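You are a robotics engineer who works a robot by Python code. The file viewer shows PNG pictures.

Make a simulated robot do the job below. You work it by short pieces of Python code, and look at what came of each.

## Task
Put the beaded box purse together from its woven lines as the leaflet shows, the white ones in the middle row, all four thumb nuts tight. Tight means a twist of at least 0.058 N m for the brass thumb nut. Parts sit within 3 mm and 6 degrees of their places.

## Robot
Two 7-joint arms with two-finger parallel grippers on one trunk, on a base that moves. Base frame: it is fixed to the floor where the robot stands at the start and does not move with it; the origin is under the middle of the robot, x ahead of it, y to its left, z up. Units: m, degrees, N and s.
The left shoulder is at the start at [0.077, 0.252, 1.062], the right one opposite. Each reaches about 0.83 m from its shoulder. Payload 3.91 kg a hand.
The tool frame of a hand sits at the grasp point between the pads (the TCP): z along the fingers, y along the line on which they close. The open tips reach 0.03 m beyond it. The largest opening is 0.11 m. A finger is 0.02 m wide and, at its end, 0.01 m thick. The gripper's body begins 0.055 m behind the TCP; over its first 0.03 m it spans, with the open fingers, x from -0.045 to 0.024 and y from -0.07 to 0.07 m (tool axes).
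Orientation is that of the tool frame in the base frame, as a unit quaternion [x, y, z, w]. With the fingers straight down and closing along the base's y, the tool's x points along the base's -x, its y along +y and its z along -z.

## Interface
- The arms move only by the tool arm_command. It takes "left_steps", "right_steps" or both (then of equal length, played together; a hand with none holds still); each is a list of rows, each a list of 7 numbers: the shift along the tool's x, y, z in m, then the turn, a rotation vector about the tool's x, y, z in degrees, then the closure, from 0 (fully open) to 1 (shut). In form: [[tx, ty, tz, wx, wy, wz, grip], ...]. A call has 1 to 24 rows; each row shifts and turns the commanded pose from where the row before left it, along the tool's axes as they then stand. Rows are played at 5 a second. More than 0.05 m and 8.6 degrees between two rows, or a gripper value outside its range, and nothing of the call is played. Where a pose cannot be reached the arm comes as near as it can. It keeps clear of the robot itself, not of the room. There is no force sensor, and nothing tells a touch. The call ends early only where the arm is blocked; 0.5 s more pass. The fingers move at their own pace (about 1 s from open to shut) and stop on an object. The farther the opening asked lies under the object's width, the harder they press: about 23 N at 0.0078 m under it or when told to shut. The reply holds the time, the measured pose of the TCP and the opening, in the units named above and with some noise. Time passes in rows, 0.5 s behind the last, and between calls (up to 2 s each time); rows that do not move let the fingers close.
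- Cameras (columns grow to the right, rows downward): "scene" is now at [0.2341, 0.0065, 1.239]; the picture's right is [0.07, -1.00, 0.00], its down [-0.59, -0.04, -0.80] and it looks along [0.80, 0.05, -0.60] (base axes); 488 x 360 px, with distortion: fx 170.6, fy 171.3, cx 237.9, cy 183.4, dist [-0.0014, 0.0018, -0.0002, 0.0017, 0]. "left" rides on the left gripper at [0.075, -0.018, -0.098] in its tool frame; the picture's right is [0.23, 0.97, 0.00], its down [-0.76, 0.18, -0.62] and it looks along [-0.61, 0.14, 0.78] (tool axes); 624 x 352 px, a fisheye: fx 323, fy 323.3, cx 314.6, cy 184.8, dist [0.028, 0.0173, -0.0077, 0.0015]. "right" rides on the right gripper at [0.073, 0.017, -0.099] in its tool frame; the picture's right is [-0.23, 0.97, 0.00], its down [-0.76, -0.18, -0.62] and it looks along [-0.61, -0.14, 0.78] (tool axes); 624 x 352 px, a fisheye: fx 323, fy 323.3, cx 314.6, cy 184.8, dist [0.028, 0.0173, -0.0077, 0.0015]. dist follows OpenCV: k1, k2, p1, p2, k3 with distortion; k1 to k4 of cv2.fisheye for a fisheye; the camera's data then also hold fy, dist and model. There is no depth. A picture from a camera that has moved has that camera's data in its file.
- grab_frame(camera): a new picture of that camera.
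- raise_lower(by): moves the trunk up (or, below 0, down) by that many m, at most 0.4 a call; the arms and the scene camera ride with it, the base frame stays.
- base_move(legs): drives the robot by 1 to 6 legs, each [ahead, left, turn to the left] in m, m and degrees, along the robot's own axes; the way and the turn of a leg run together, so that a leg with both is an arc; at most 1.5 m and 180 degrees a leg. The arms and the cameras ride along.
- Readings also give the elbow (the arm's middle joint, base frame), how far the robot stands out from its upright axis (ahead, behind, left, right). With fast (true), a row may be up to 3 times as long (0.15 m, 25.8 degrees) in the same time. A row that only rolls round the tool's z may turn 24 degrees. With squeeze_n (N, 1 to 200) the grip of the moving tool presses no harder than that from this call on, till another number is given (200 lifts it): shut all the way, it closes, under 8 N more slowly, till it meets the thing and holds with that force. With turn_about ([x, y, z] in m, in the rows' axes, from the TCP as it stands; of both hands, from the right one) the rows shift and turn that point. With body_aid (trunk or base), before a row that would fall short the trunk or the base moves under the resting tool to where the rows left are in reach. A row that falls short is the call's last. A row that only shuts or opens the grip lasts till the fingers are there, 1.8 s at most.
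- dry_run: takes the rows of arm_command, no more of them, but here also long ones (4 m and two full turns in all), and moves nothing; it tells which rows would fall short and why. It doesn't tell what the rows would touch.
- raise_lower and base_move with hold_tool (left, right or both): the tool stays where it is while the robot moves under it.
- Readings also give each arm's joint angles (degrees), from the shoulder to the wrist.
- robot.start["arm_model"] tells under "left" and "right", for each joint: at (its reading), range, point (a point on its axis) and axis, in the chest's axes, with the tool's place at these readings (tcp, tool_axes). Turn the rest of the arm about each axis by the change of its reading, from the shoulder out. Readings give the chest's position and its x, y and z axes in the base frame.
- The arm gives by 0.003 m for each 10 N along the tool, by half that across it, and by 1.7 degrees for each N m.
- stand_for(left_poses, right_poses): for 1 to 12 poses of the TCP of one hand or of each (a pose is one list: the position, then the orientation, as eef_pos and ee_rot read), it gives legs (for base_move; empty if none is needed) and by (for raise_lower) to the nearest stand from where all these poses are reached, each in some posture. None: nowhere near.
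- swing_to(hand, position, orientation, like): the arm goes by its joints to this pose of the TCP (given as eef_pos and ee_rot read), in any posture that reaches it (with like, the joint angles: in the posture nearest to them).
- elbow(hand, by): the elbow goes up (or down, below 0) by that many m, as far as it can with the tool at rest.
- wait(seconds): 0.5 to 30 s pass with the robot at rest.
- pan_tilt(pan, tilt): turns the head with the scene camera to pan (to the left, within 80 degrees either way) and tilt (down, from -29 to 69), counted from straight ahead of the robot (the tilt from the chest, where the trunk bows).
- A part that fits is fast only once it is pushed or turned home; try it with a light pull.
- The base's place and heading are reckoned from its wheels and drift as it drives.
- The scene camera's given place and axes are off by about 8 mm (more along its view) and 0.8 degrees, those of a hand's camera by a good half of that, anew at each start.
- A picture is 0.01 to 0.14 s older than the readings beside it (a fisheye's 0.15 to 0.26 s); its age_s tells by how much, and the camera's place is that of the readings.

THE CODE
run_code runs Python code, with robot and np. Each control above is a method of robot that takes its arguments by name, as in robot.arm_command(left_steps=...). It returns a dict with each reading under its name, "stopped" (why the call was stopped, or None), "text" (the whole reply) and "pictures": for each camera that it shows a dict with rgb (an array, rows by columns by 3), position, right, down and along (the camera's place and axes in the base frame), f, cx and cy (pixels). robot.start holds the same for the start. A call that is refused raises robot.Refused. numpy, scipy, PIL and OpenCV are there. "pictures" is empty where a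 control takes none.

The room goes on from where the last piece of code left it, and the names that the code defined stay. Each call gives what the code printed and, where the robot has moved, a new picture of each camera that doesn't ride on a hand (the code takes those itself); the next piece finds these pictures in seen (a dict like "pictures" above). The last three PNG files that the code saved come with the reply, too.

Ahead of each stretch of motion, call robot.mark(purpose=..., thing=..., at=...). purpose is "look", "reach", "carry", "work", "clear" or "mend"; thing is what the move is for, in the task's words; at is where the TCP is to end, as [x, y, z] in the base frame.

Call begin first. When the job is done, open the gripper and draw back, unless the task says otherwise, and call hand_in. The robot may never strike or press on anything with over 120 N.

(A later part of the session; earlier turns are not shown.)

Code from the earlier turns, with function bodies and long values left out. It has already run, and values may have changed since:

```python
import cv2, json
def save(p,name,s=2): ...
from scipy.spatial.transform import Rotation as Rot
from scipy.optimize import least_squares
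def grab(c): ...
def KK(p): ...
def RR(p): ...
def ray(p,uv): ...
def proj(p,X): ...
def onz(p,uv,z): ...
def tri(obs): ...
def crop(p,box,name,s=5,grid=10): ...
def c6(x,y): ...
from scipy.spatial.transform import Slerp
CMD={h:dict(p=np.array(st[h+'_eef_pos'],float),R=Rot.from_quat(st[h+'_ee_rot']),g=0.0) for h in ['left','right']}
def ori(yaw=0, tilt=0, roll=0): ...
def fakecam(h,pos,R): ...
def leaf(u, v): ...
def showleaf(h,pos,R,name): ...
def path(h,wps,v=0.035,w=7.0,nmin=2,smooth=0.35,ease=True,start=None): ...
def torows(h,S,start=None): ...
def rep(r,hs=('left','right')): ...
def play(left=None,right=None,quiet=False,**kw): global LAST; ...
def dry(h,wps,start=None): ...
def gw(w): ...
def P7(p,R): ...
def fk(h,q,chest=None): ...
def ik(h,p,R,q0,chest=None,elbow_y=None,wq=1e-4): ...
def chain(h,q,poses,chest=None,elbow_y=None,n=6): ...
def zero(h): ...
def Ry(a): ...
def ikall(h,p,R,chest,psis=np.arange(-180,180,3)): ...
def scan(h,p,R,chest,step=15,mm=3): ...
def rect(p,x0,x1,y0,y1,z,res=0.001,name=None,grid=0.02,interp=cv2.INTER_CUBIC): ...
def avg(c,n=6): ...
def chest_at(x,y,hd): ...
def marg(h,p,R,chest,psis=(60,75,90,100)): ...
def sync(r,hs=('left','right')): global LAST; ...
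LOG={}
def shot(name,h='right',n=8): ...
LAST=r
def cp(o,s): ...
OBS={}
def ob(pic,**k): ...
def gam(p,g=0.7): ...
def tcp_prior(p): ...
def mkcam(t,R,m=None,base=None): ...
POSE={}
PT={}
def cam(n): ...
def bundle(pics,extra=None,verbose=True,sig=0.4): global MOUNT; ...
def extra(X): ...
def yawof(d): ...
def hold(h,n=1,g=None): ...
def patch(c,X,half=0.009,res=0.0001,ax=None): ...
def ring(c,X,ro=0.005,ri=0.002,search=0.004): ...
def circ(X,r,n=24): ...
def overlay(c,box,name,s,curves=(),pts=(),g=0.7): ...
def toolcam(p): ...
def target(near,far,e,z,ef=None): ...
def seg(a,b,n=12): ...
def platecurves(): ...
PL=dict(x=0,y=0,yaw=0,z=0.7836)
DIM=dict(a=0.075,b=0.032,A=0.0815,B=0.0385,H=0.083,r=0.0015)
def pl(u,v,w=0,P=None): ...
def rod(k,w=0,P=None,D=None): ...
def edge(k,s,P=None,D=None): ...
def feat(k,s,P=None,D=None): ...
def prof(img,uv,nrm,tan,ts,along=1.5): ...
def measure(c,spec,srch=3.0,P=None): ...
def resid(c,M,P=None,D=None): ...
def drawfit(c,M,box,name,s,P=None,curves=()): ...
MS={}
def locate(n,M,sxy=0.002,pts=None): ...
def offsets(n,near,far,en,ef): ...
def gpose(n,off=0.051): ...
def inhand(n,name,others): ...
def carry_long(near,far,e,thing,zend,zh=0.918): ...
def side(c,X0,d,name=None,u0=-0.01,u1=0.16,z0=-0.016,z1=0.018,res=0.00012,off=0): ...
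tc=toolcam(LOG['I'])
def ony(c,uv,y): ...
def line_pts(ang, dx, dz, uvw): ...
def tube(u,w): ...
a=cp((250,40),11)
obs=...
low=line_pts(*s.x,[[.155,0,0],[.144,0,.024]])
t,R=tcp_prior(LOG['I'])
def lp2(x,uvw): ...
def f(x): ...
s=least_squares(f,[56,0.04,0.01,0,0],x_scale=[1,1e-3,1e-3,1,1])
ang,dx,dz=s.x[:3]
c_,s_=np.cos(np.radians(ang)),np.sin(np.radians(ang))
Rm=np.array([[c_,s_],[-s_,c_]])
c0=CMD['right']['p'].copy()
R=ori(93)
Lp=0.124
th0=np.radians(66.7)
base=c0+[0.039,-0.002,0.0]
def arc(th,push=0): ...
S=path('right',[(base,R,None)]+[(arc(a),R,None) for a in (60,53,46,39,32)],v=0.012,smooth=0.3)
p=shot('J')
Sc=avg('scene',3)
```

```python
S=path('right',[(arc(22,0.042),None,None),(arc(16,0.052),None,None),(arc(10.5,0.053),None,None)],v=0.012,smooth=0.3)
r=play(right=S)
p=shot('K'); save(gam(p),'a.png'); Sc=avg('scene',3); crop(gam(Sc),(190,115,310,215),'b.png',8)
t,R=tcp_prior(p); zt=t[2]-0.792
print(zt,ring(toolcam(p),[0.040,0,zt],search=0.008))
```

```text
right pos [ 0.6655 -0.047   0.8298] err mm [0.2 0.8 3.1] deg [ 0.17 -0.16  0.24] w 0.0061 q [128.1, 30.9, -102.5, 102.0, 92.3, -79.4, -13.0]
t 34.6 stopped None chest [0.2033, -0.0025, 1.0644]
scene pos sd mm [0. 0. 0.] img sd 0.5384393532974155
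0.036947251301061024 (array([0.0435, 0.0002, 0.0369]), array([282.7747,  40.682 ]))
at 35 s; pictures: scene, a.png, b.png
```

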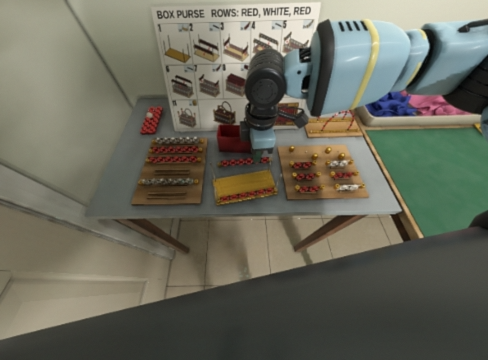

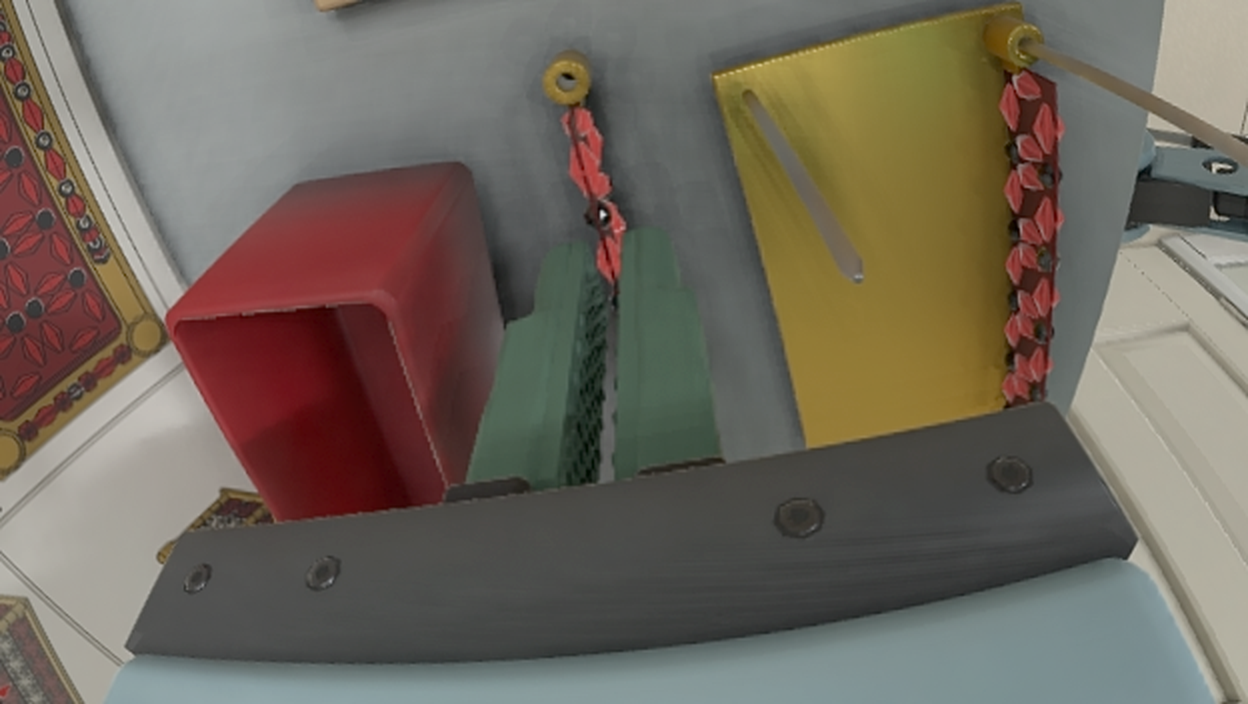

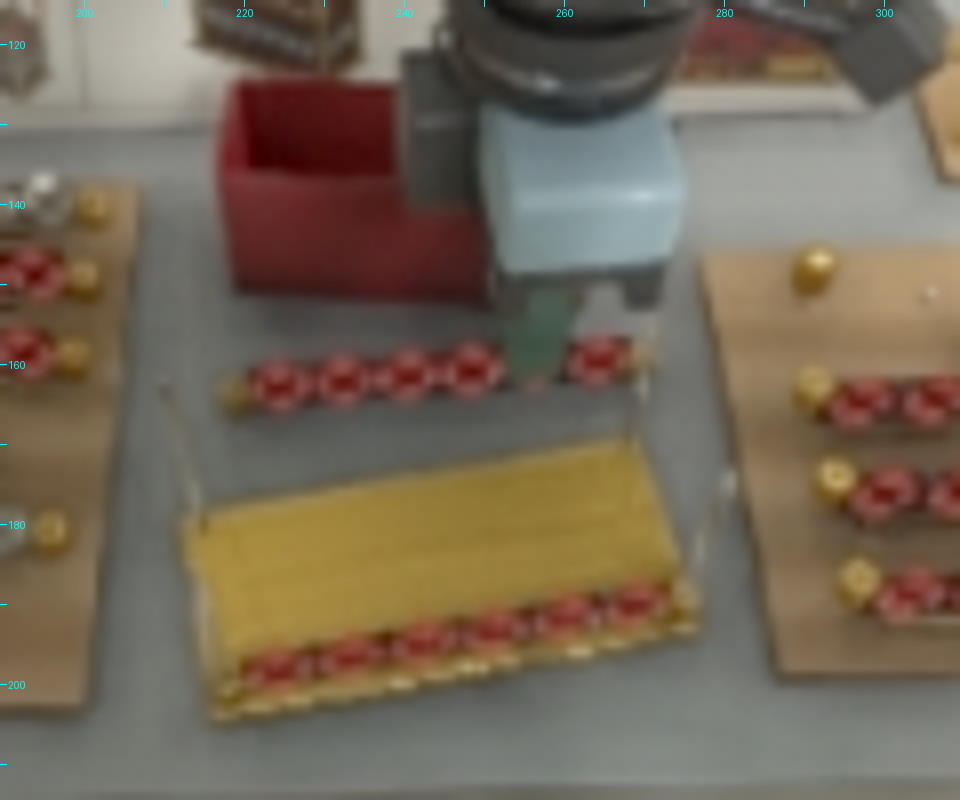

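```python
play(right=hold('right',1,gw(0.016)))
p=shot('K2'); Y,uv=ring(cam('K2'),np.array(tcp_prior(p)[0]+tcp_prior(p)[1].apply([0.0435,0,0.035]))); OBS[('K2','T')]=uv
R=CMD['right']['R']; e=R.inv().apply(Y-tcp_prior(p)[0]); print(e)
c0=CMD['right']['p']+R.apply([e[0]-0.0555,0,0]); c0[2]=0.818
r=play(right=path('right',[(c0,None,None)],v=0.012))
p=shot('L'); Y2,uv2=ring(cam('L'),Y,search=0.005); print(Y,Y2,tri([(cam('K2'),uv),(cam('L'),uv2)]))
crop(gam(p),(220,0,480,230),'a.png',4)
```

```text
right pos [ 0.6652 -0.047   0.8279] err mm [-0.1  0.8  1.2] deg [0.24 0.25 0.16] w 0.016 q [127.8, 30.9, -102.5, 101.6, 92.5, -79.3, -13.4]
t 35.2 stopped None chest [0.2035, -0.0026, 1.0643]
[ 0.0423 -0.0001  0.0351]
right pos [ 0.6645 -0.0343  0.8172] err mm [-0.1  0.4 -0.8] deg [0.07 0.25 0.16] w 0.016 q [126.7, 28.8, -102.6, 100.1, 91.7, -78.7, -12.5]
t 36.1 stopped None chest [0.2035, -0.0025, 1.0643]
[ 0.6677 -0.0893  0.7923] [ 0.6668 -0.0885  0.7923] (array([ 0.669 , -0.0869,  0.7808]), [array([ 0.8, -0.3]), array([-0.9,  0.3])])
at 36 s; pictures: scene, a.png
```

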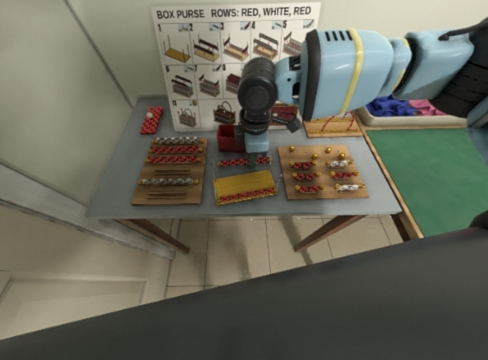

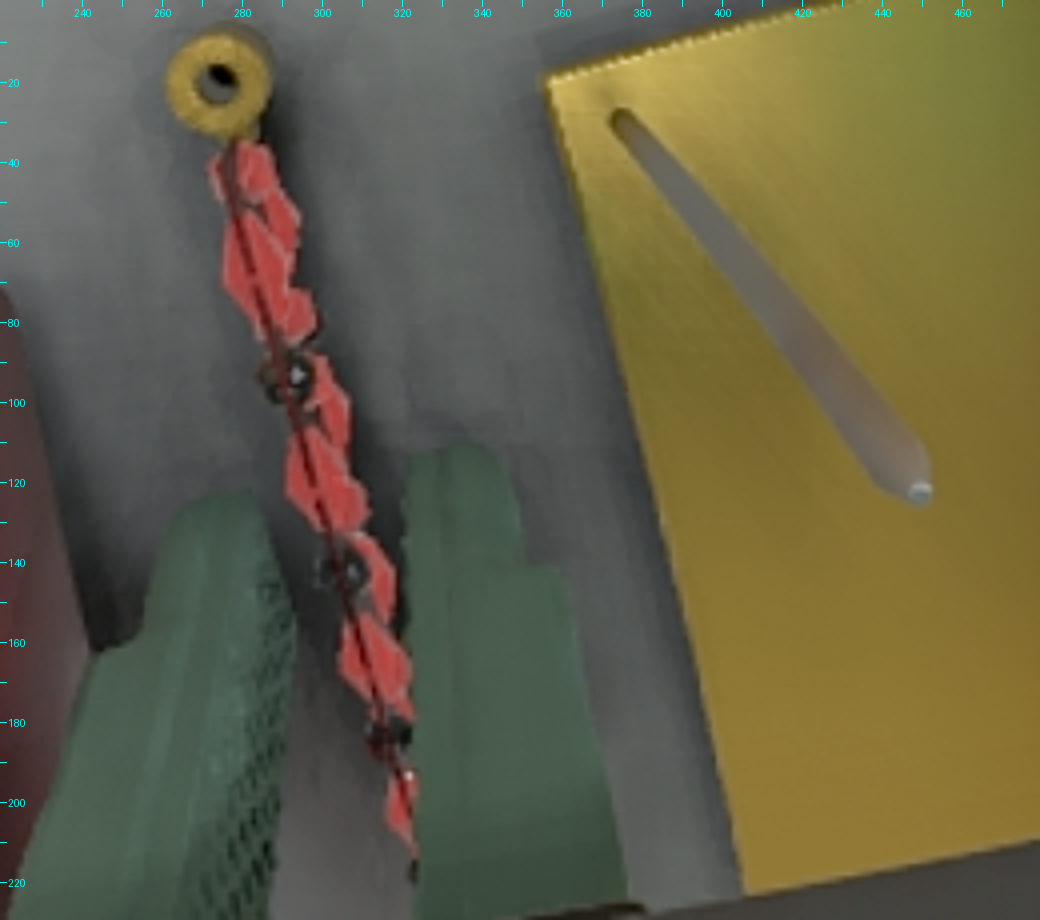

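```python
c=cam('L'); b0=onz(c,(375,29.5),PL['z'])[0]; e0,e1=onz(c,[(361,45),(405.3,222)],PL['z'])
PL['yaw']=yawof(e1-e0); d=b0-rod('BR'); PL['x']+=d[0]; PL['y']+=d[1]; print(PL)
def fitplate(ns):
    def f(x):
        P=dict(PL,x=x[0],y=x[1],yaw=x[2]); e=np.concatenate([resid(mkcam(*tcp_prior(LOG[n]),base=LOG[n]),MS[n],P) for n in ns]); return e
    s=least_squares(f,[PL['x'],PL['y'],PL['yaw']],x_scale=[1e-3,1e-3,.3],loss='soft_l1'); PL.update(x=s.x[0],y=s.x[1],yaw=s.x[2]); print('plate',np.round(s.x,4),'rms',np.sqrt((s.fun**2).mean()))
MS['K2']=measure(cam('K2'),dict(B=(.05,.55,10),R=(.2,.9,6),BR=(.005,.075,8),FR=(.03,.06,5)),5)
MS['J']=measure(cam('J'),dict(B=(.05,.6,10),R=(.2,.9,6),BR=(.005,.075,8),FR=(.03,.075,5)),5)
fitplate(['J','K2']); locate('J',MS['J']); locate('K2',MS['K2'])
def ringz(c,X,zs):
    out=[]
    for z in zs:
        uv=proj(c,X)[0]; X1=onz(c,uv,z)[0]; ro,ri=0.0051,0.0021; res=1e-4; im,g=patch(c,X1,ro+0.0025,res)
        f=np.clip(im[...,1]-im[...,2],0,None)+0.3*im[...,1]; n=int((ro+0.0015)/res); t=np.arange(-n,n+1)*res; r=np.hypot(t[:,None],t[None,:])
        T=(-(r-ro)*np.exp(-(r-ro)**2/(2*.0004**2))).astype(np.float32); T-=T.mean(); out.append(cv2.matchTemplate(f.astype(np.float32),T,cv2.TM_CCORR).max())
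    return zs[int(np.argmax(out))]
zs=np.arange(0.015,0.04,0.0005)
for n,x in (('C',[.0541,.0003,.028]),('H',[.0524,.0003,.0273]),('L',[.054,0,.026])):
    tc=toolcam(LOG[n]); Y,_=ring(tc,x); print(n,Y,ringz(tc,Y,zs))
robot.mark(purpose='mend',thing='second red long line, gripped anew',at=(CMD['right']['p']+[0,0,0.015]).tolist())
play(right=hold('right',1,1.0)); p=shot('M0')
S=hold('right',2)+path('right',[(CMD['right']['p']+[0,0,0.018],None,None)],v=0.008)
r=play(right=S); p=shot('M')
for n in ('M0','M'): print(n,ring(toolcam(LOG[n]),[.054,0,.026]))
crop(gam(p),(220,0,480,230),'a.png',4)
```

```text
{'x': np.float64(0.5853385411419121), 'y': np.float64(-0.008029396647199927), 'yaw': np.float64(99.04546496138035), 'z': 0.7836}
plate [ 0.5863 -0.0088 98.7696] rms 0.8168065486369219
J pose-cmd mm [0.26 1.89 0.53] deg [ 0.02 -0.16  0.01] yaw sd 0.11 res {'B': (0.11, 10), 'BR': (-0.04, 8), 'FR': (0.03, 5)}
K2 pose-cmd mm [0.22 0.43 1.19] deg [0.12 0.34 0.09] yaw sd 0.08 res {'B': (0.16, 10), 'BR': (-0.09, 8), 'FR': (0.08, 5), 'R': (0.23, 6)}
C [0.0542 0.0003 0.028 ] 0.029500000000000012
H [0.0524 0.0004 0.0273] 0.029500000000000012
L [0.0541 0.0007 0.026 ] 0.033000000000000015
right pos [ 0.6646 -0.0344  0.8173] err mm [ 0.   0.3 -0.7] deg [0.24 0.25 0.16] w 0.0061 q [126.7, 28.8, -102.6, 100.1, 91.7, -78.7, -12.5]
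t 36.7 stopped None chest [0.2035, -0.0026, 1.0644]
right pos [ 0.665  -0.0342  0.8355] err mm [ 0.4  0.5 -0.5] deg [0.24 0.25 0.16] w 0.0061 q [128.1, 29.1, -101.3, 100.6, 93.2, -80.5, -12.6]
t 38.3 stopped None chest [0.2035, -0.0026, 1.0644]
M0 (array([0.0553, 0.0001, 0.026 ]), array([271.5736,  18.1432]))
M (array([0.0553, 0.0001, 0.026 ]), array([271.5736,  18.1432]))
at 38 s; pictures: scene, a.png
```

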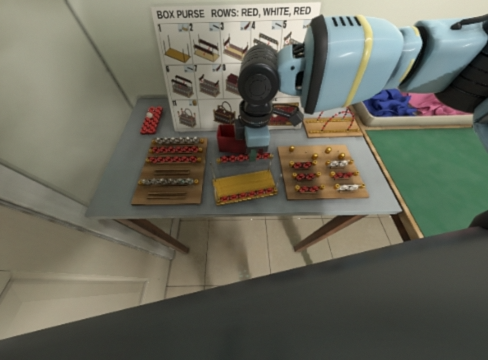

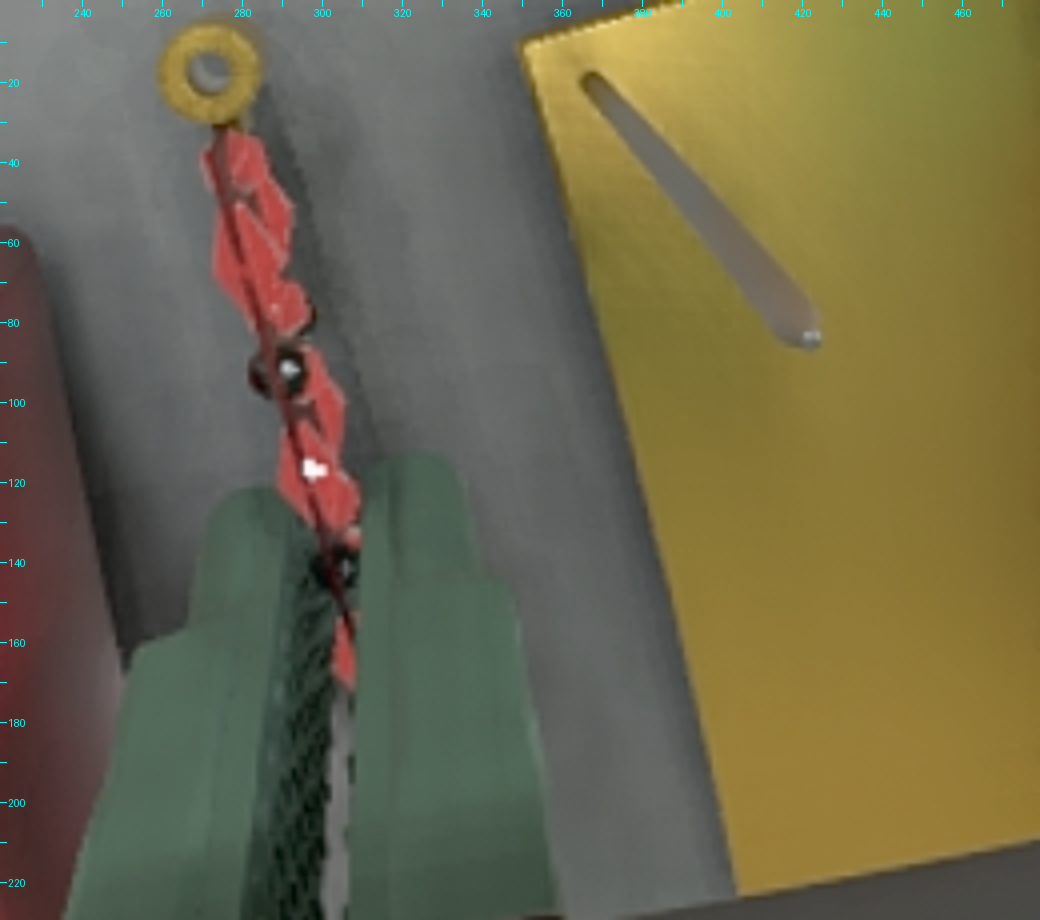

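```python
e=np.array([0.0552,0.0,0.0267])
t,R=target(rod('BR'),rod('BL'),e,0.916); t=t+[-0.0004,-0.0002,0]; c0=CMD['right']['p'].copy(); print(t)
robot.mark(purpose='carry',thing='second red long line',at=[t[0],t[1],0.823])
S=path('right',[([c0[0],c0[1],0.90],None,None),([c0[0]-0.008,c0[1]+0.002,0.921],ori(96),None),(t,R,None)],v=0.022,smooth=0.25)
r=play(right=S)
p=shot('N'); e2,uv=ring(toolcam(p),e,search=0.003); print(e2)
MS['N']=measure(cam('N'),dict(B=(.08,.5,10),BR=(.0,.05,6),FL=(.03,.075,6),L=(.15,.65,5)))
locate('N',MS['N']); drawfit(cam('N'),MS['N'],(230,0,470,230),'a.png',5)
```

```text
[ 0.6205 -0.0237  0.916 ]
right pos [ 0.6207 -0.0243  0.9153] err mm [ 0.2 -0.6 -0.7] deg [ 0.09 -0.07 -0.17] w 0.0061 q [133.6, 29.1, -96.0, 108.1, 99.3, -86.6, -10.7]
t 40.4 stopped None chest [0.202, -0.0017, 1.0723]
[0.0552 0.     0.0267]
N pose-cmd mm [ 0.71  0.19 -0.3 ] deg [ 0.   -0.06 -0.44] yaw sd 0.11 res {'B': (0.0, 10), 'BR': (0.04, 1), 'FL': (-0.03, 6), 'L': (-0.18, 5)}
at 40 s; pictures: scene, a.png
```

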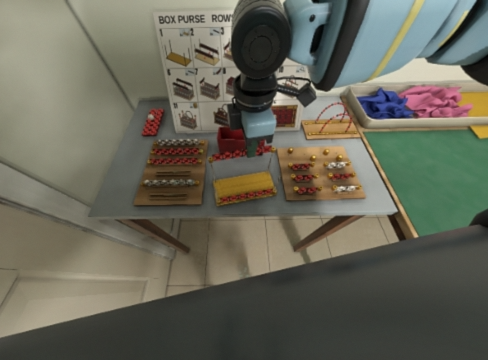

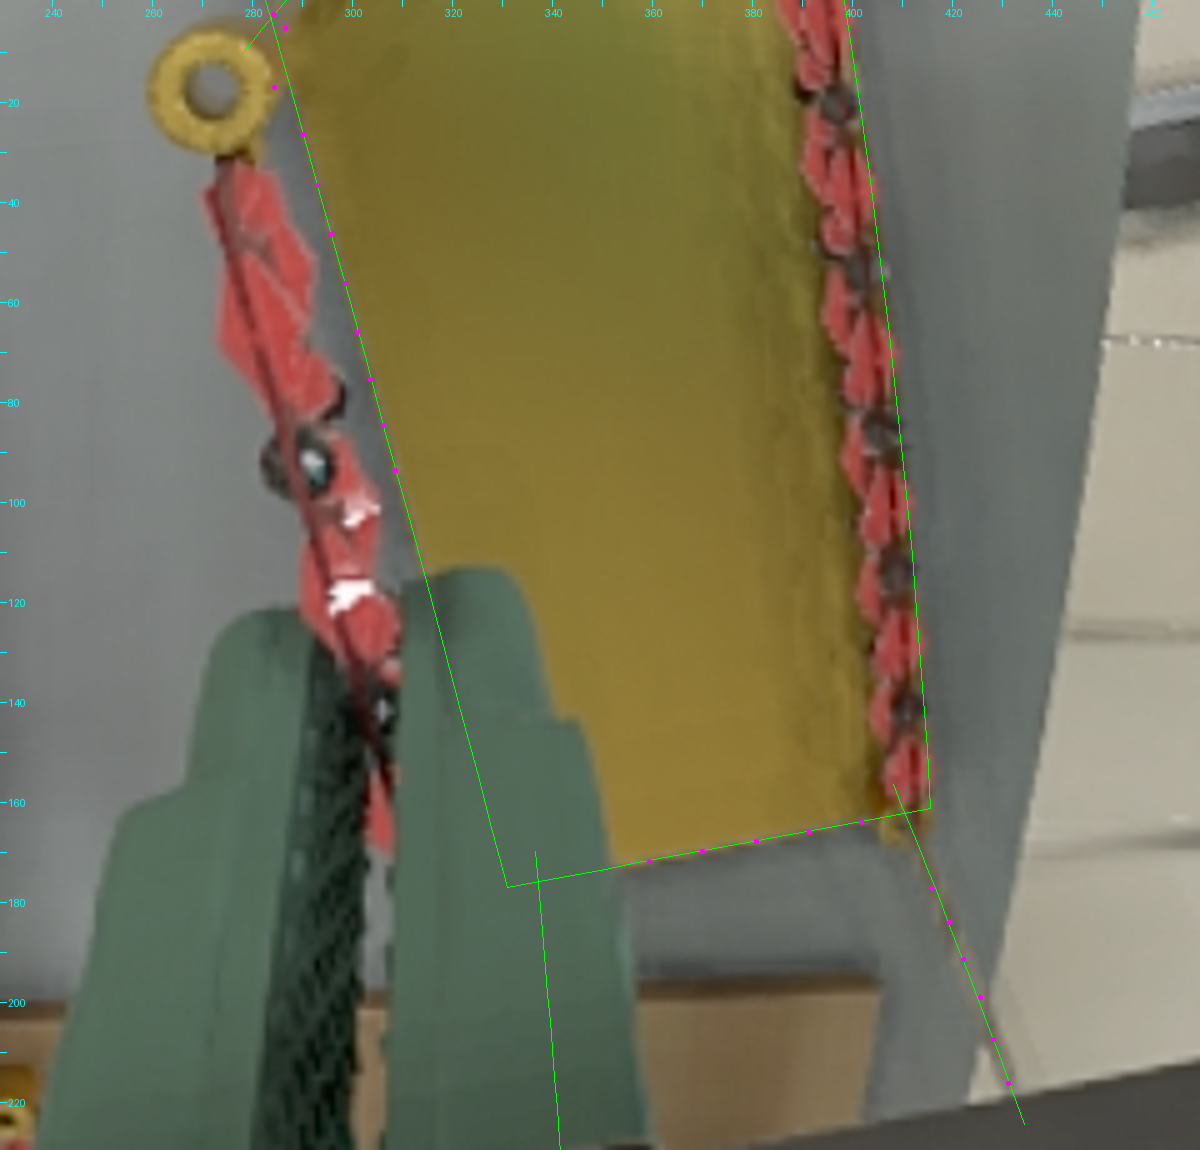

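```python
def thread(n,near,far,e,L=0.15,depth=0.018,efy=None):
    en=np.array([e[0],e[1],e[2]+0.012]); ef=np.array([e[0]-L,-0.5*e[1] if efy is None else efy,e[2]+0.012])
    dt,Rz=offsets(n,near,far,en,ef)
    assert np.linalg.norm(dt)<0.004
    c0=CMD['right']['p']+dt; R=Rz*CMD['right']['R']; zt=PL['z']+DIM['H']+en[2]-depth
    S=path('right',[(c0+[0,0,-0.003],R,None),([c0[0],c0[1],zt],R,None)],v=0.006,smooth=0.1)
    r=play(right=S); p=shot(n+'t'); e2,uv=ring(toolcam(p),e,search=0.003); print('eyelet moved in hand mm',np.round((e2-e)*1e3,1))
    return p
p=thread('N','BR','BL',e)
crop(gam(p),(230,0,470,230),'a.png',4); Sc=avg('scene',3); crop(gam(Sc),(195,135,305,215),'b.png',8)
```

```text
rod-eyelet mm: near [  0.07   0.07 -10.41] far [ -1.09  -0.11 -10.39]
correction mm [-0.36  0.    0.  ] yaw 0.44
right pos [ 0.6202 -0.0235  0.8888] err mm [0.  0.2 1.5] deg [-0.07 -0.09 -0.13] w 0.0061 q [131.6, 28.7, -98.5, 108.5, 96.5, -83.8, -10.5]
t 42.1 stopped None chest [0.2019, -0.0016, 1.0725]
eyelet moved in hand mm [0. 0. 0.]
scene pos sd mm [0. 0. 0.] img sd 0.5392002457860932
at 42 s; pictures: scene, a.png, b.png
```

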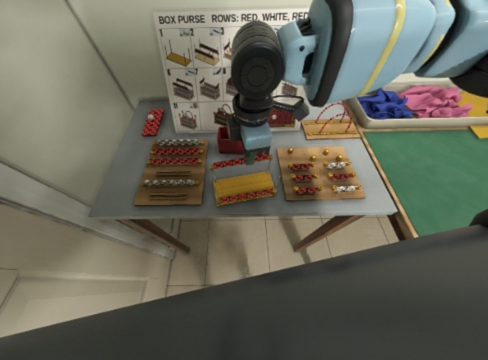

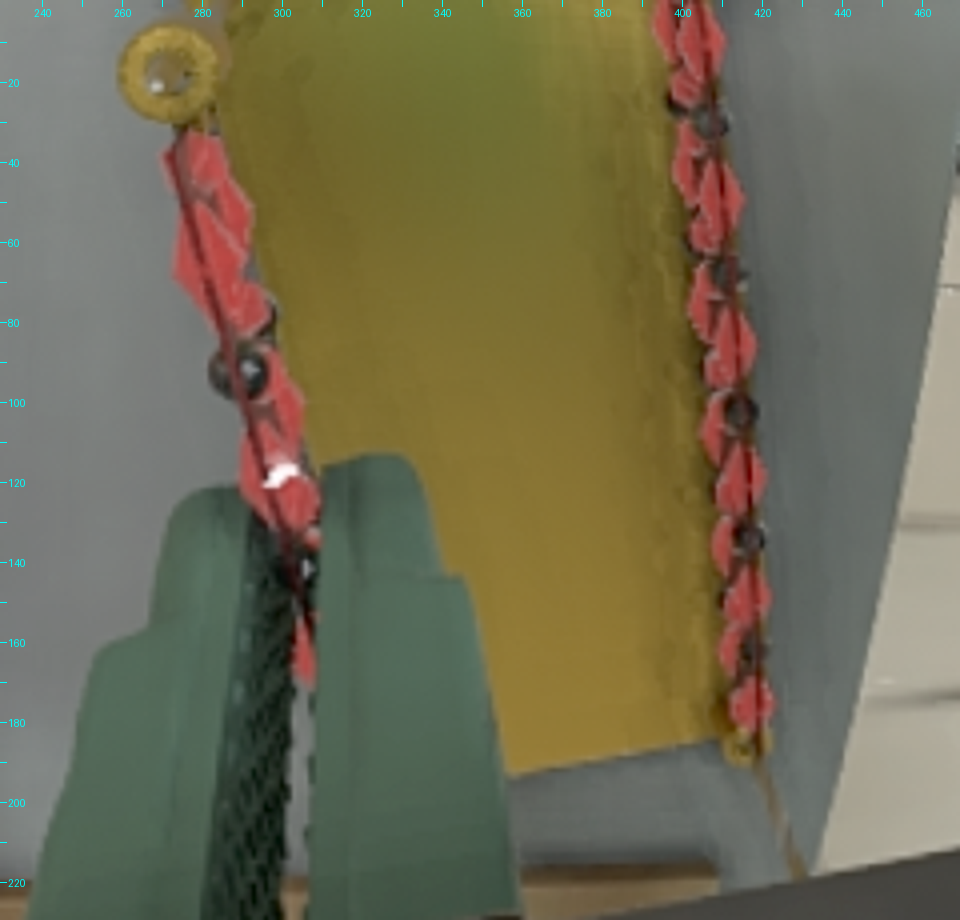

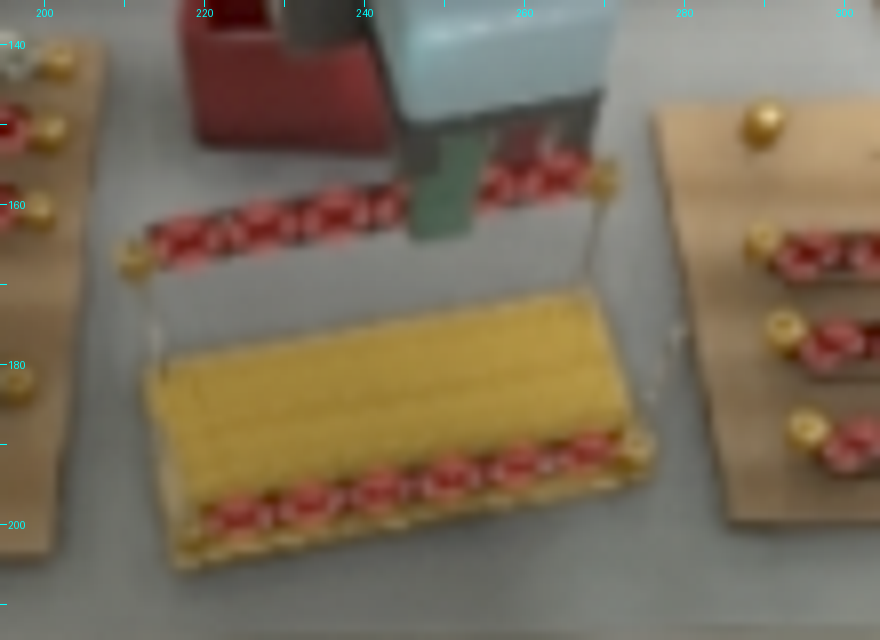

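```python
def lower(z):
    c0=CMD['right']['p'].copy(); c0[2]=z
    return play(right=path('right',[(c0,None,None)],v=0.016),quiet=False)
def release(thing,w=0.024):
    c0=CMD['right']['p'].copy()
    robot.mark(purpose='clear',thing=thing,at=[c0[0],c0[1],0.915])
    play(right=hold('right',1,gw(w)),quiet=True)
lower(0.823); p=shot('O'); print(ring(toolcam(p),e,search=0.003))
release('second red long line')
c0=CMD['right']['p'].copy(); g=np.array([0.563,-0.170,0.875])
robot.mark(purpose='reach',thing='first red short line',at=[g[0],g[1],0.821])
S=path('right',[(c0+[0,0,0.06],None,None),(c0+[0,-0.015,0.095],None,None),([0.575,-0.15,0.918],ori(91),None),(g,ori(89.5),None)],v=0.03)
r=play(right=S)
p=shot('P'); save(gam(p),'a.png'); Sc=avg('scene',3); crop(gam(Sc),(195,135,305,215),'b.png',8)
```

```text
right pos [ 0.62   -0.0235  0.8234] err mm [-0.2  0.2  0.4] deg [ 0.07  0.09 -0.04] w 0.0061 q [124.9, 28.3, -101.7, 107.9, 89.0, -79.2, -10.0]
t 43.6 stopped None chest [0.2018, -0.0017, 1.0725]
(array([0.0551, 0.0001, 0.0267]), array([271.9477,  18.3489]))
right pos [ 0.5634 -0.1704  0.8735] err mm [ 0.4 -0.4 -1.5] deg [ 0.16 -0.16  0.34] w 0.0244 q [132.8, 57.0, -101.1, 133.0, 92.5, -84.3, -4.8]
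t 46.8 stopped None chest [0.2031, -0.0018, 1.072]
scene pos sd mm [0. 0. 0.] img sd 0.5378927957515445
at 47 s; pictures: scene, a.png, b.png
```

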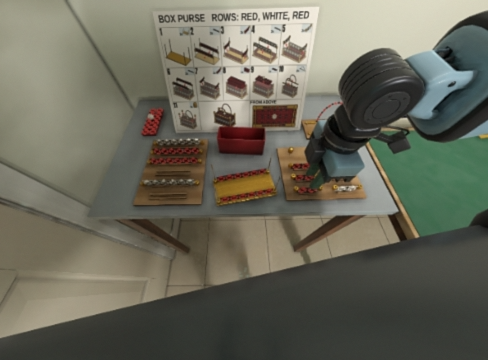

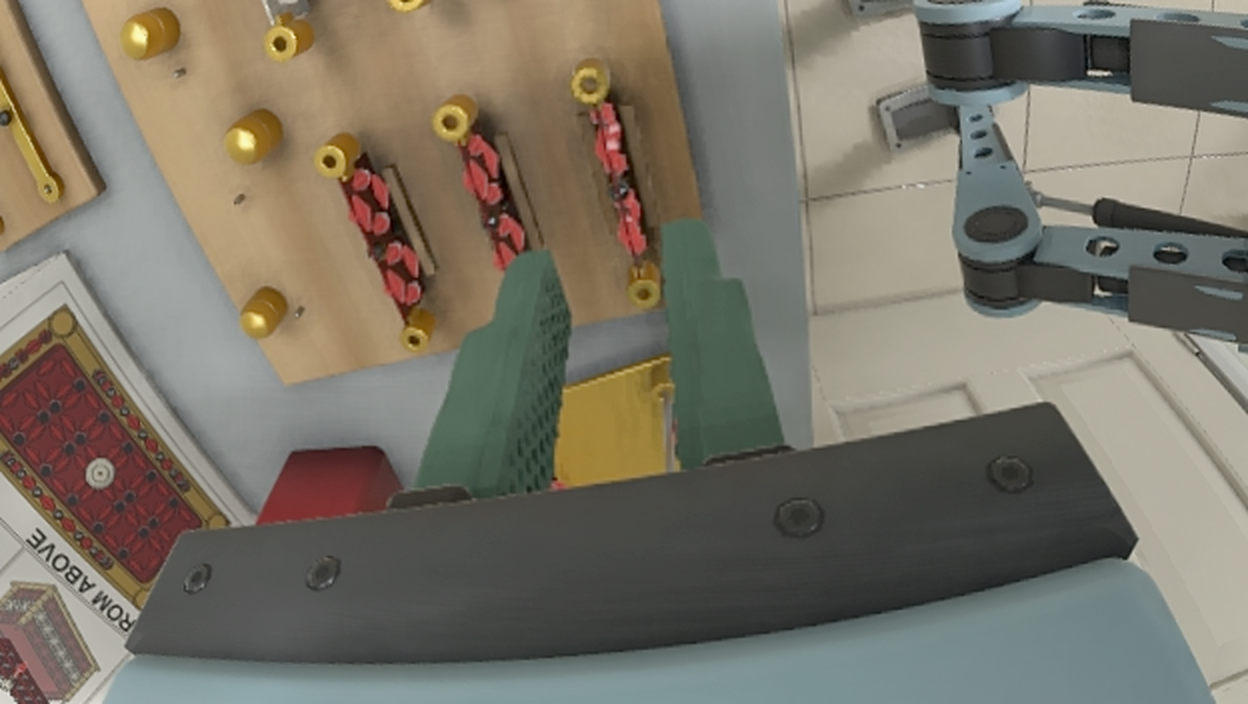

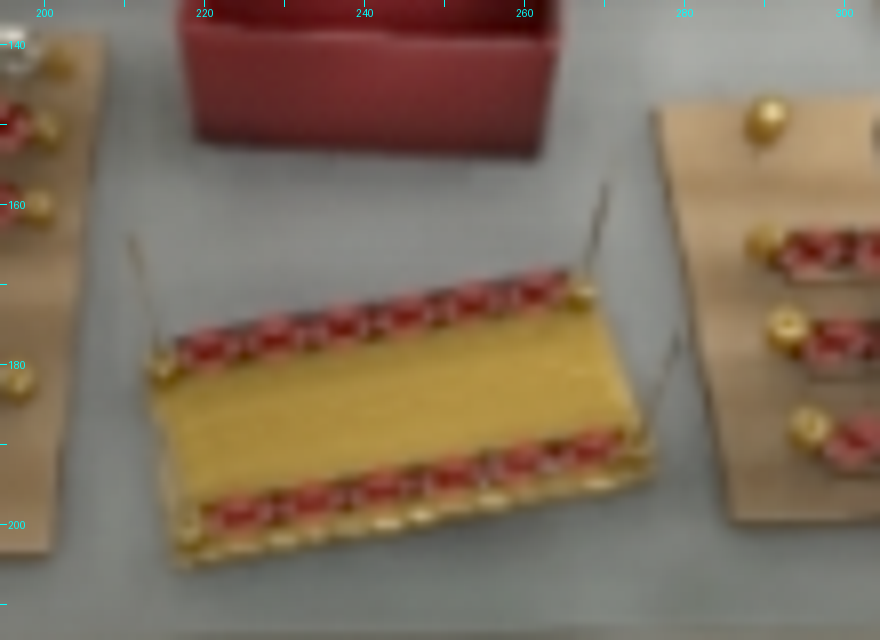

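```python
c=cam('P'); cur=[]
for n,uv in dict(S1r=(295,42),S1l=(322,146),S2r=(226,60),S3r=(166,80),S3l=(207,168),S6l=(141,22)).items():
    Y,q=ring(c,onz(c,uv,0.8087)[0]); OBS[('P',n)]=q; print(n,Y,PT.get(n)); cur+=[circ(Y,.0051),circ(Y,.0021)]
    if n not in PT: PT[n]=Y
overlay(c,(50,0,350,190),'a.png',4,cur)
def extra2(X):
    e=extra(X); Ss=[n for n in X if n[0]=='S']; z=np.mean([X[n][2] for n in Ss]); e+=[(X[n][2]-z)/2e-4 for n in Ss]
    e+=[(np.linalg.norm(X['S%sr'%i]-X['S%sl'%i])-np.linalg.norm(X['bFR']-X['bBR']))/2e-4 for i in '12356']
    return e
bundle(['R1','A','B','C','P'],extra2,verbose=False)
for n in sorted(PT):
    if n[0] in 'SL': print(n,PT[n])
print(PT['bFR'],np.linalg.norm(PT['bFR']-PT['bFL']),np.linalg.norm(PT['bFR']-PT['bBR']))
```

```text
S1r [ 0.5618 -0.2052  0.8087] None
S1l [ 0.5624 -0.1414  0.8087] None
S2r [ 0.5997 -0.2055  0.8087] [ 0.6006 -0.205   0.8088]
S3r [ 0.6377 -0.2059  0.8087] [ 0.6384 -0.205   0.8088]
S3l [ 0.6382 -0.1423  0.8087] [ 0.6389 -0.1408  0.8088]
S6l [ 0.6373 -0.2419  0.8087] [ 0.6381 -0.2414  0.8088]
mount mm [-2.53  3.48  0.49] deg [0.11 0.33 0.01] sd [0.36 0.3  0.37] [0.1  0.13 0.1 ] cost 27.074903839038043
fing [[-0.1, -0.6], [0.1, 1.1], [-0.5, -0.5], [0.2, -0.1], [-1.7, 0.1], [0.8, -1.3], [1.6, 1.4]]
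R1 [-0.3  -0.28 -0.15] [-0.07  0.02 -0.01] rms 0.19 []
A [ 0.2  -0.02  0.17] [-0.04  0.03 -0.  ] rms 0.16 []
B [ 0.03 -0.23 -0.15] [-0.03 -0.02  0.03] rms 0.09 []
C [-0.16  0.2  -0.15] [ 0.01  0.   -0.03] rms 0.07 []
P [0.24 0.32 0.28] [ 0.01 -0.03  0.04] rms 0.08 []
L1f [0.5661 0.2711 0.7964]
L1n [0.5619 0.1205 0.7964]
L2f [0.603  0.2703 0.7964]
L2n [0.5989 0.1196 0.7964]
L3n [0.636  0.1186 0.7964]
L4n [0.6731 0.1176 0.7964]
L5f [0.7138 0.2673 0.7964]
L5n [0.71   0.1167 0.7964]
L6f [0.7509 0.2664 0.7964]
L6n [0.7471 0.1157 0.7964]
S1l [ 0.5627 -0.1407  0.8082]
S1r [ 0.5622 -0.2047  0.8082]
S2l [ 0.6007 -0.1411  0.8082]
S2r [ 0.6003 -0.2051  0.8082]
S3l [ 0.639  -0.1413  0.8082]
S3r [ 0.6384 -0.2053  0.8082]
S5l [ 0.6004 -0.2411  0.8082]
S5r [ 0.5998 -0.3051  0.8082]
S6l [ 0.6381 -0.2415  0.8082]
S6r [ 0.6375 -0.3055  0.8082]
[ 0.5689 -0.0864  0.7833] 0.15069891356328388 0.06401983756362876
at 47 s; pictures: a.png
```

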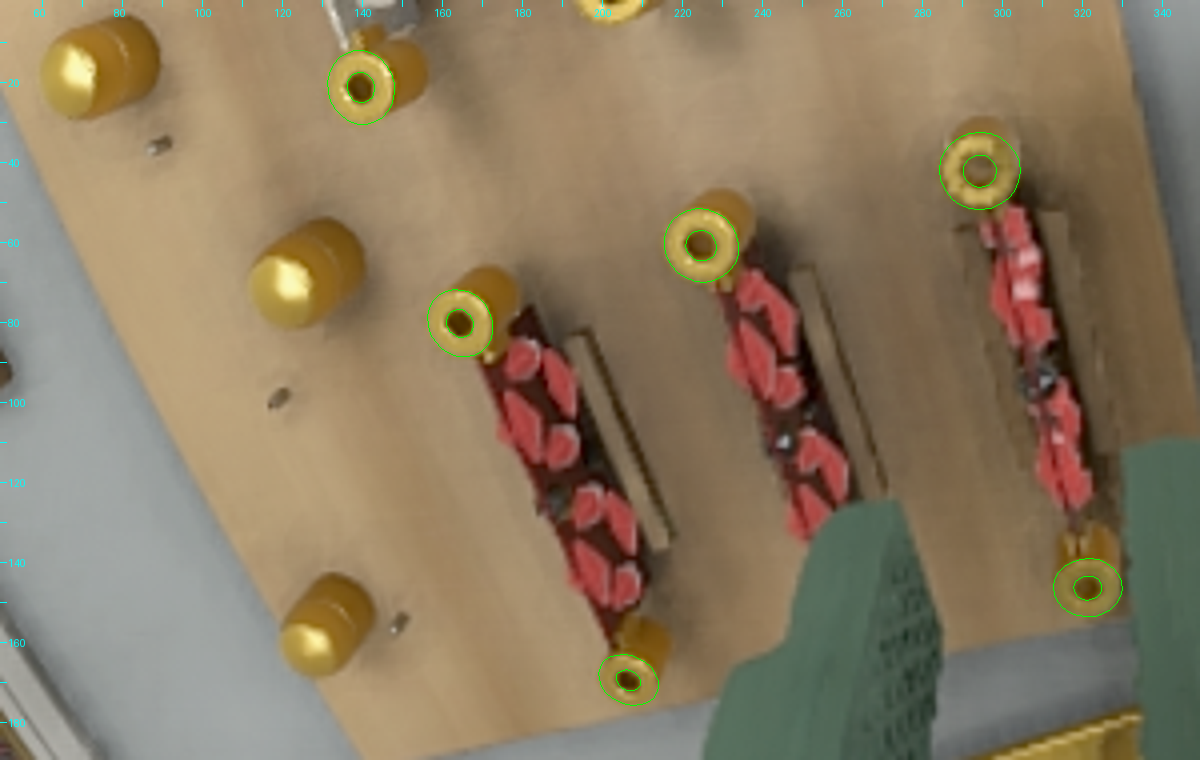

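```python
dS=np.array([np.cos(np.radians(89.55)),np.sin(np.radians(89.55)),0])
def grip_check(n,e,thing):
    p=shot(n+'a'); e0,uv=ring(toolcam(p),e); print('open: eyelet in hand',e0)
    assert abs(e0[1])<0.0025
    r=play(right=hold('right',1,1.0),quiet=True); print('width',r['right_width']); assert 0.004<r['right_width']<0.009
    p=shot(n+'b'); e1,uv1=ring(toolcam(p),e0)
    robot.mark(purpose='carry',thing=thing,at=(CMD['right']['p']+[0,0,0.018]).tolist())
    r=play(right=hold('right',2)+path('right',[(CMD['right']['p']+[0,0,0.018],None,None)],v=0.009))
    p=shot(n+'c'); e2,uv2=ring(toolcam(p),e1)
    a,b=[LOG[n+k]['rgb'][50:130,270:315].astype(float) for k in 'bc']
    red=lambda x:(x[...,0]>1.7*x[...,1])
    iou=(red(a)&red(b)).sum()/max(1,(red(a)|red(b)).sum())
    print('shut',e1,'lifted',e2,'shift px',uv2-uv1,'iou',round(iou,2))
    assert np.linalg.norm(uv2-uv1)<1.2
    return e2
g=PT['S1r']+0.035*dS; g[2]=0.821
robot.mark(purpose='reach',thing='first red short line',at=g.tolist())
r=play(right=path('right',[(g+[0,0,0.03],ori(89.55),None),(g,None,None)],v=0.02))
e=grip_check('Q',[0.035,0,0.0128],'first red short line')
crop(gam(LOG['Qc']),(220,0,400,230),'a.png',4)
```

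```text
right pos [ 0.5621 -0.1709  0.8206] err mm [-0.3 -1.2 -0.4] deg [-0.08 -0.08 -0.04] w 0.0244 q [127.8, 56.2, -106.0, 132.4, 84.4, -79.5, -3.3]
t 48.3 stopped None chest [0.2028, -0.0027, 1.0697]
open: eyelet in hand [ 0.0335 -0.0011  0.0128]
width 0.0163
Traceback (most recent call last):
  File "code50", line 20, in <module>
    e=grip_check('Q',[0.035,0,0.0128],'first red short line')
  File "code50", line 6, in grip_check
    r=play(right=hold('right',1,1.0),quiet=True); print('width',r['right_width']); assert 0.004<r['right_width']<0.009
                                                                                          ^^^^^^^^^^^^^^^^^^^^^^^^^^^^
AssertionError
at 49 s; pictures: scene
```

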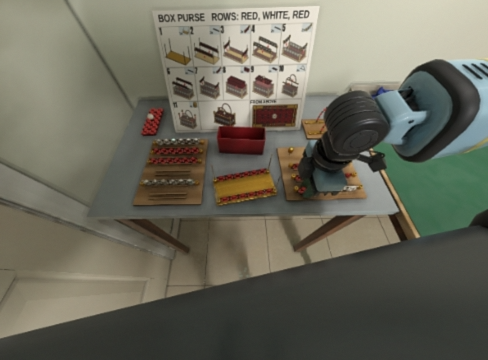

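```python
p=shot('Qx'); crop(gam(p),(230,20,400,230),'a.png',5); crop(gam(LOG['Qa']),(230,20,400,230),'b.png',5); print(LAST['text'])
```

```text
time: 48.8
left_eef_pos: [0.7033, 0.066, 1.3553]
left_ee_rot: [-0.324, 0.828, -0.285, 0.358]
left_width: 0.1101
left_joint angles: [161.6, 8.8, -71.4, 64.7, 84.8, -82.4, 96.1]
left_elbow: [0.4181, 0.3145, 1.2771]
right_eef_pos: [0.5621, -0.171, 0.8205]
right_ee_rot: [-0.704, 0.71, -0.001, 0.0]
right_width: 0.0163
right_joint angles: [127.7, 56.3, -106.0, 132.4, 84.3, -79.5, -3.4]
right_elbow: [0.5104, -0.4693, 1.0696]
right joints allow a turn about the tool's z of: [170.0, -170.0]
trunk travel left (down, up): [-0.323, 0.191]
robot x, y, heading: [0.1425, -0.0171, 9.8]
stands out: [0.608, 0.312, 0.352, 0.582]
chest position: [0.2028, -0.0028, 1.0697]
chest axes: [[0.8318, 0.1437, -0.5361], [-0.1702, 0.9854, 0.0], [0.5283, 0.0912, 0.8441]]
head pan, tilt: [-11.9, 60.0]
at 49 s; pictures: a.png, b.png
```

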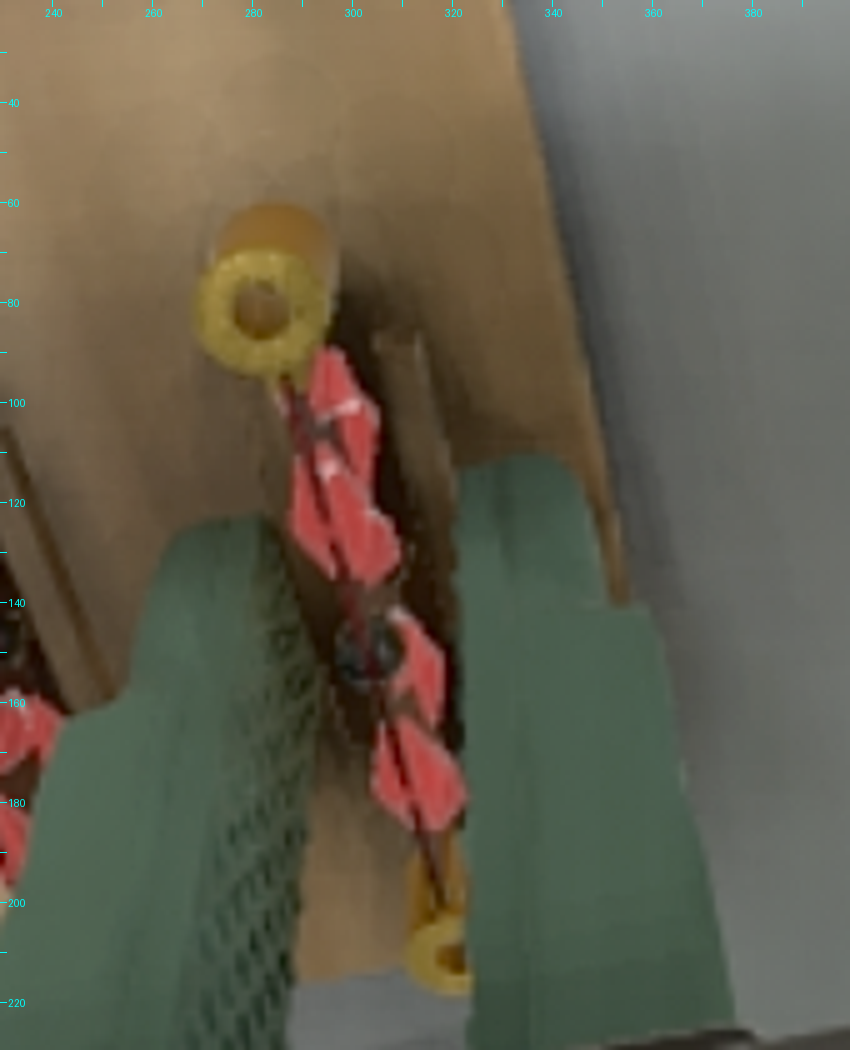

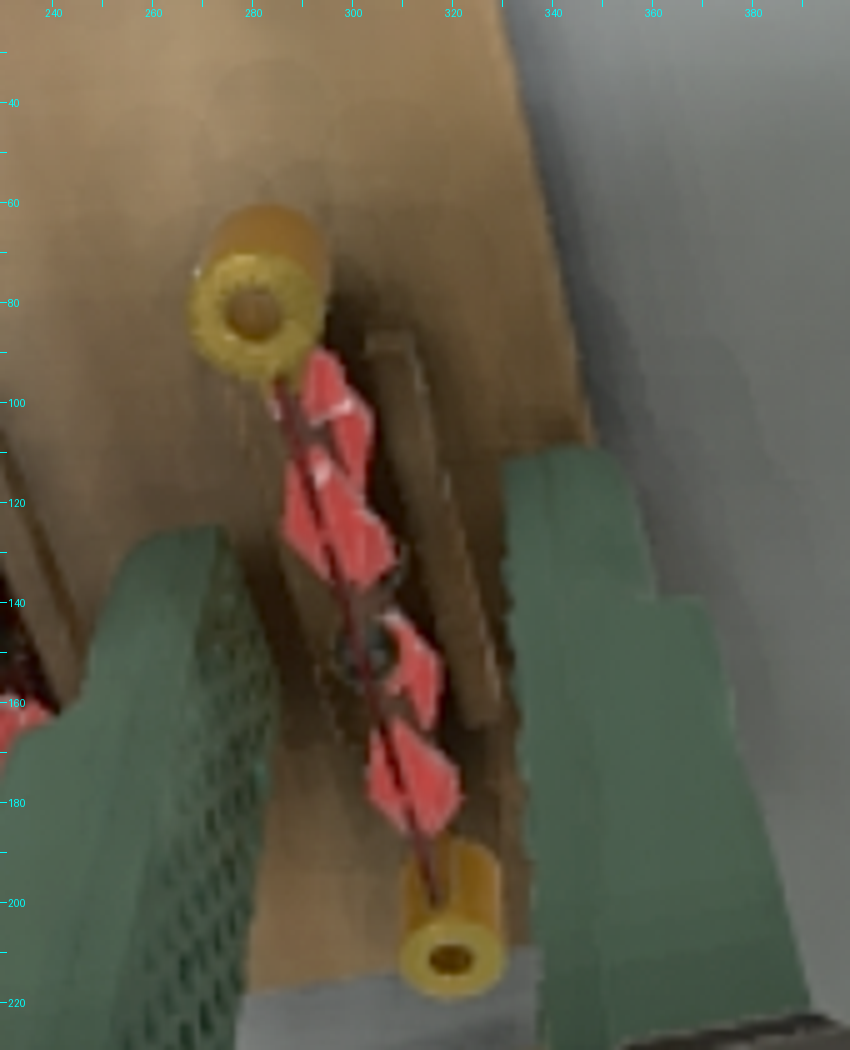

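```python
g=CMD['right']['p']+[0.0007,0.0015,0.003]
robot.mark(purpose='mend',thing='first red short line: fingertips caught the rails',at=g.tolist())
play(right=hold('right',1,gw(0.022)),quiet=True)
r=play(right=path('right',[(g,None,None)],v=0.01))
e=grip_check('Q',[0.035,0,0.0155],'first red short line')
crop(gam(LOG['Qc']),(220,0,400,230),'a.png',4)
```

```text
right pos [ 0.5638 -0.1686  0.8242] err mm [ 0.7 -0.4  0.2] deg [-0.08 -0.08 -0.04] w 0.022 q [128.1, 56.0, -105.6, 132.2, 85.0, -79.8, -3.5]
t 50.1 stopped None chest [0.2028, -0.0027, 1.0697]
open: eyelet in hand [0.0347 0.0004 0.0155]
width 0.0059
right pos [ 0.5644 -0.1683  0.8428] err mm [ 1.3 -0.1  0.8] deg [-0.08 -0.08 -0.04] w 0.0059 q [129.8, 56.2, -103.9, 132.5, 87.8, -81.5, -3.7]
t 52.4 stopped None chest [0.2027, -0.0028, 1.0697]
shut [ 0.0354 -0.0003  0.0155] lifted [ 0.0355 -0.0003  0.0155] shift px [-0.0735 -0.248 ] iou 0.74
at 52 s; pictures: scene, a.png
```

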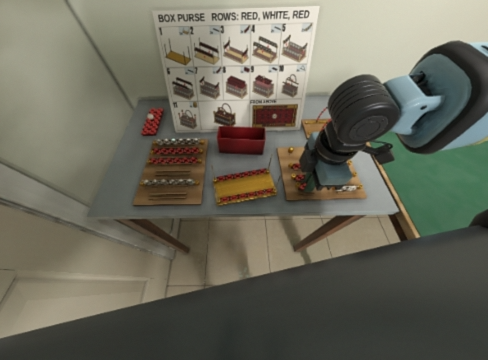

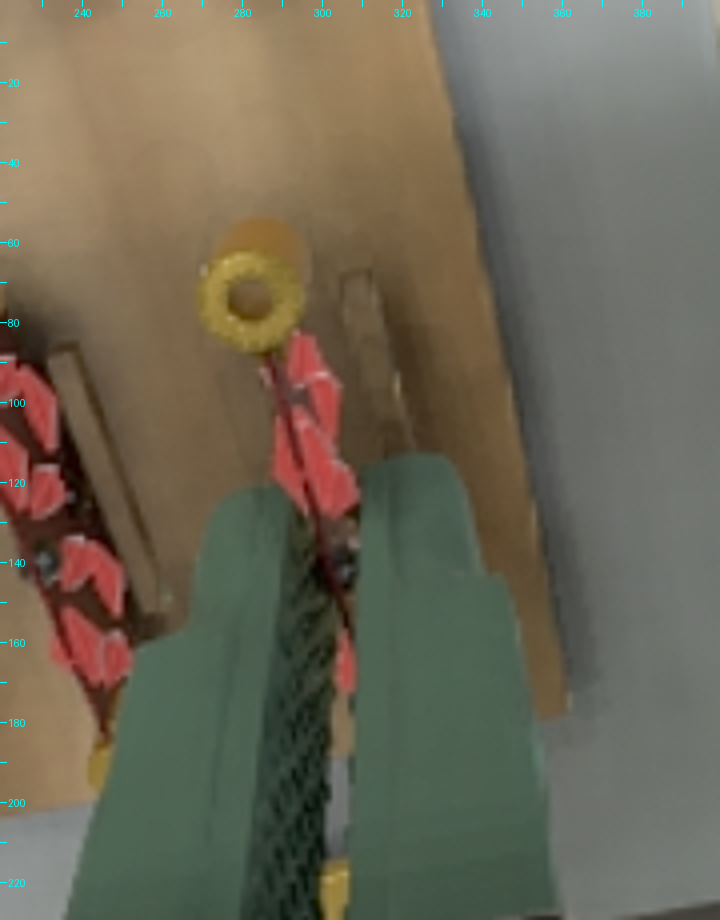

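```python
def short_depth(n,e):
    tc=toolcam(LOG[n]); Y1,u1=ring(tc,e); Y2,u2=ring(tc,[e[0]-0.064,0,e[2]],search=0.003)
    zs=np.arange(0.008,0.024,0.0001); d=[abs(np.linalg.norm(onz(tc,u1,z)[0]-onz(tc,u2,z)[0])-0.064) for z in zs]; z=zs[int(np.argmin(d))]
    print('depth',z,Y1,Y2); return z
z=short_depth('Qa',e)
def carry_short(near,far,e,thing,zend):
    zh=PL['z']+DIM['H']+e[2]+0.012+0.011
    t,R=target(rod(near),rod(far),e*[1,0,1],zh); c0=CMD['right']['p'].copy(); R0_=CMD['right']['R']
    mid=Slerp([0,1],Rot.concatenate([R0_,R]))
    robot.mark(purpose='carry',thing=thing,at=[t[0],t[1],zend])
    up=np.array([c0[0],c0[1],0.90]); top=np.array([t[0],t[1],0.924]); w1=up+(top-up)*0.2; w1[2]=0.922
    S=path('right',[(up,mid(0.15),None),(w1,mid(0.35),None),(top,R,None),(t,R,None)],v=0.028,w=8.0,smooth=0.25)
    return play(right=S)
carry_short('FR','BR',e,'first red short line',0.824)
p=shot('R'); e2,uv=ring(toolcam(p),e,search=0.003); print(e2)
drawfit(cam('R'),[],(200,0,624,260),'a.png',3)
```

```text
depth 0.014299999999999962 [0.0347 0.0004 0.0155] [-0.03    0.0005  0.0155]
right pos [ 0.6004 -0.0812  0.9053] err mm [-0.8  1.2  0.2] deg [-0.01  0.11  0.06] w 0.0059 q [137.7, 38.9, -101.4, 118.4, 99.8, -83.0, 78.7]
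t 55.4 stopped None chest [0.2026, -0.0031, 1.0713]
[ 0.0355 -0.0003  0.0155]
at 55 s; pictures: scene, a.png
```

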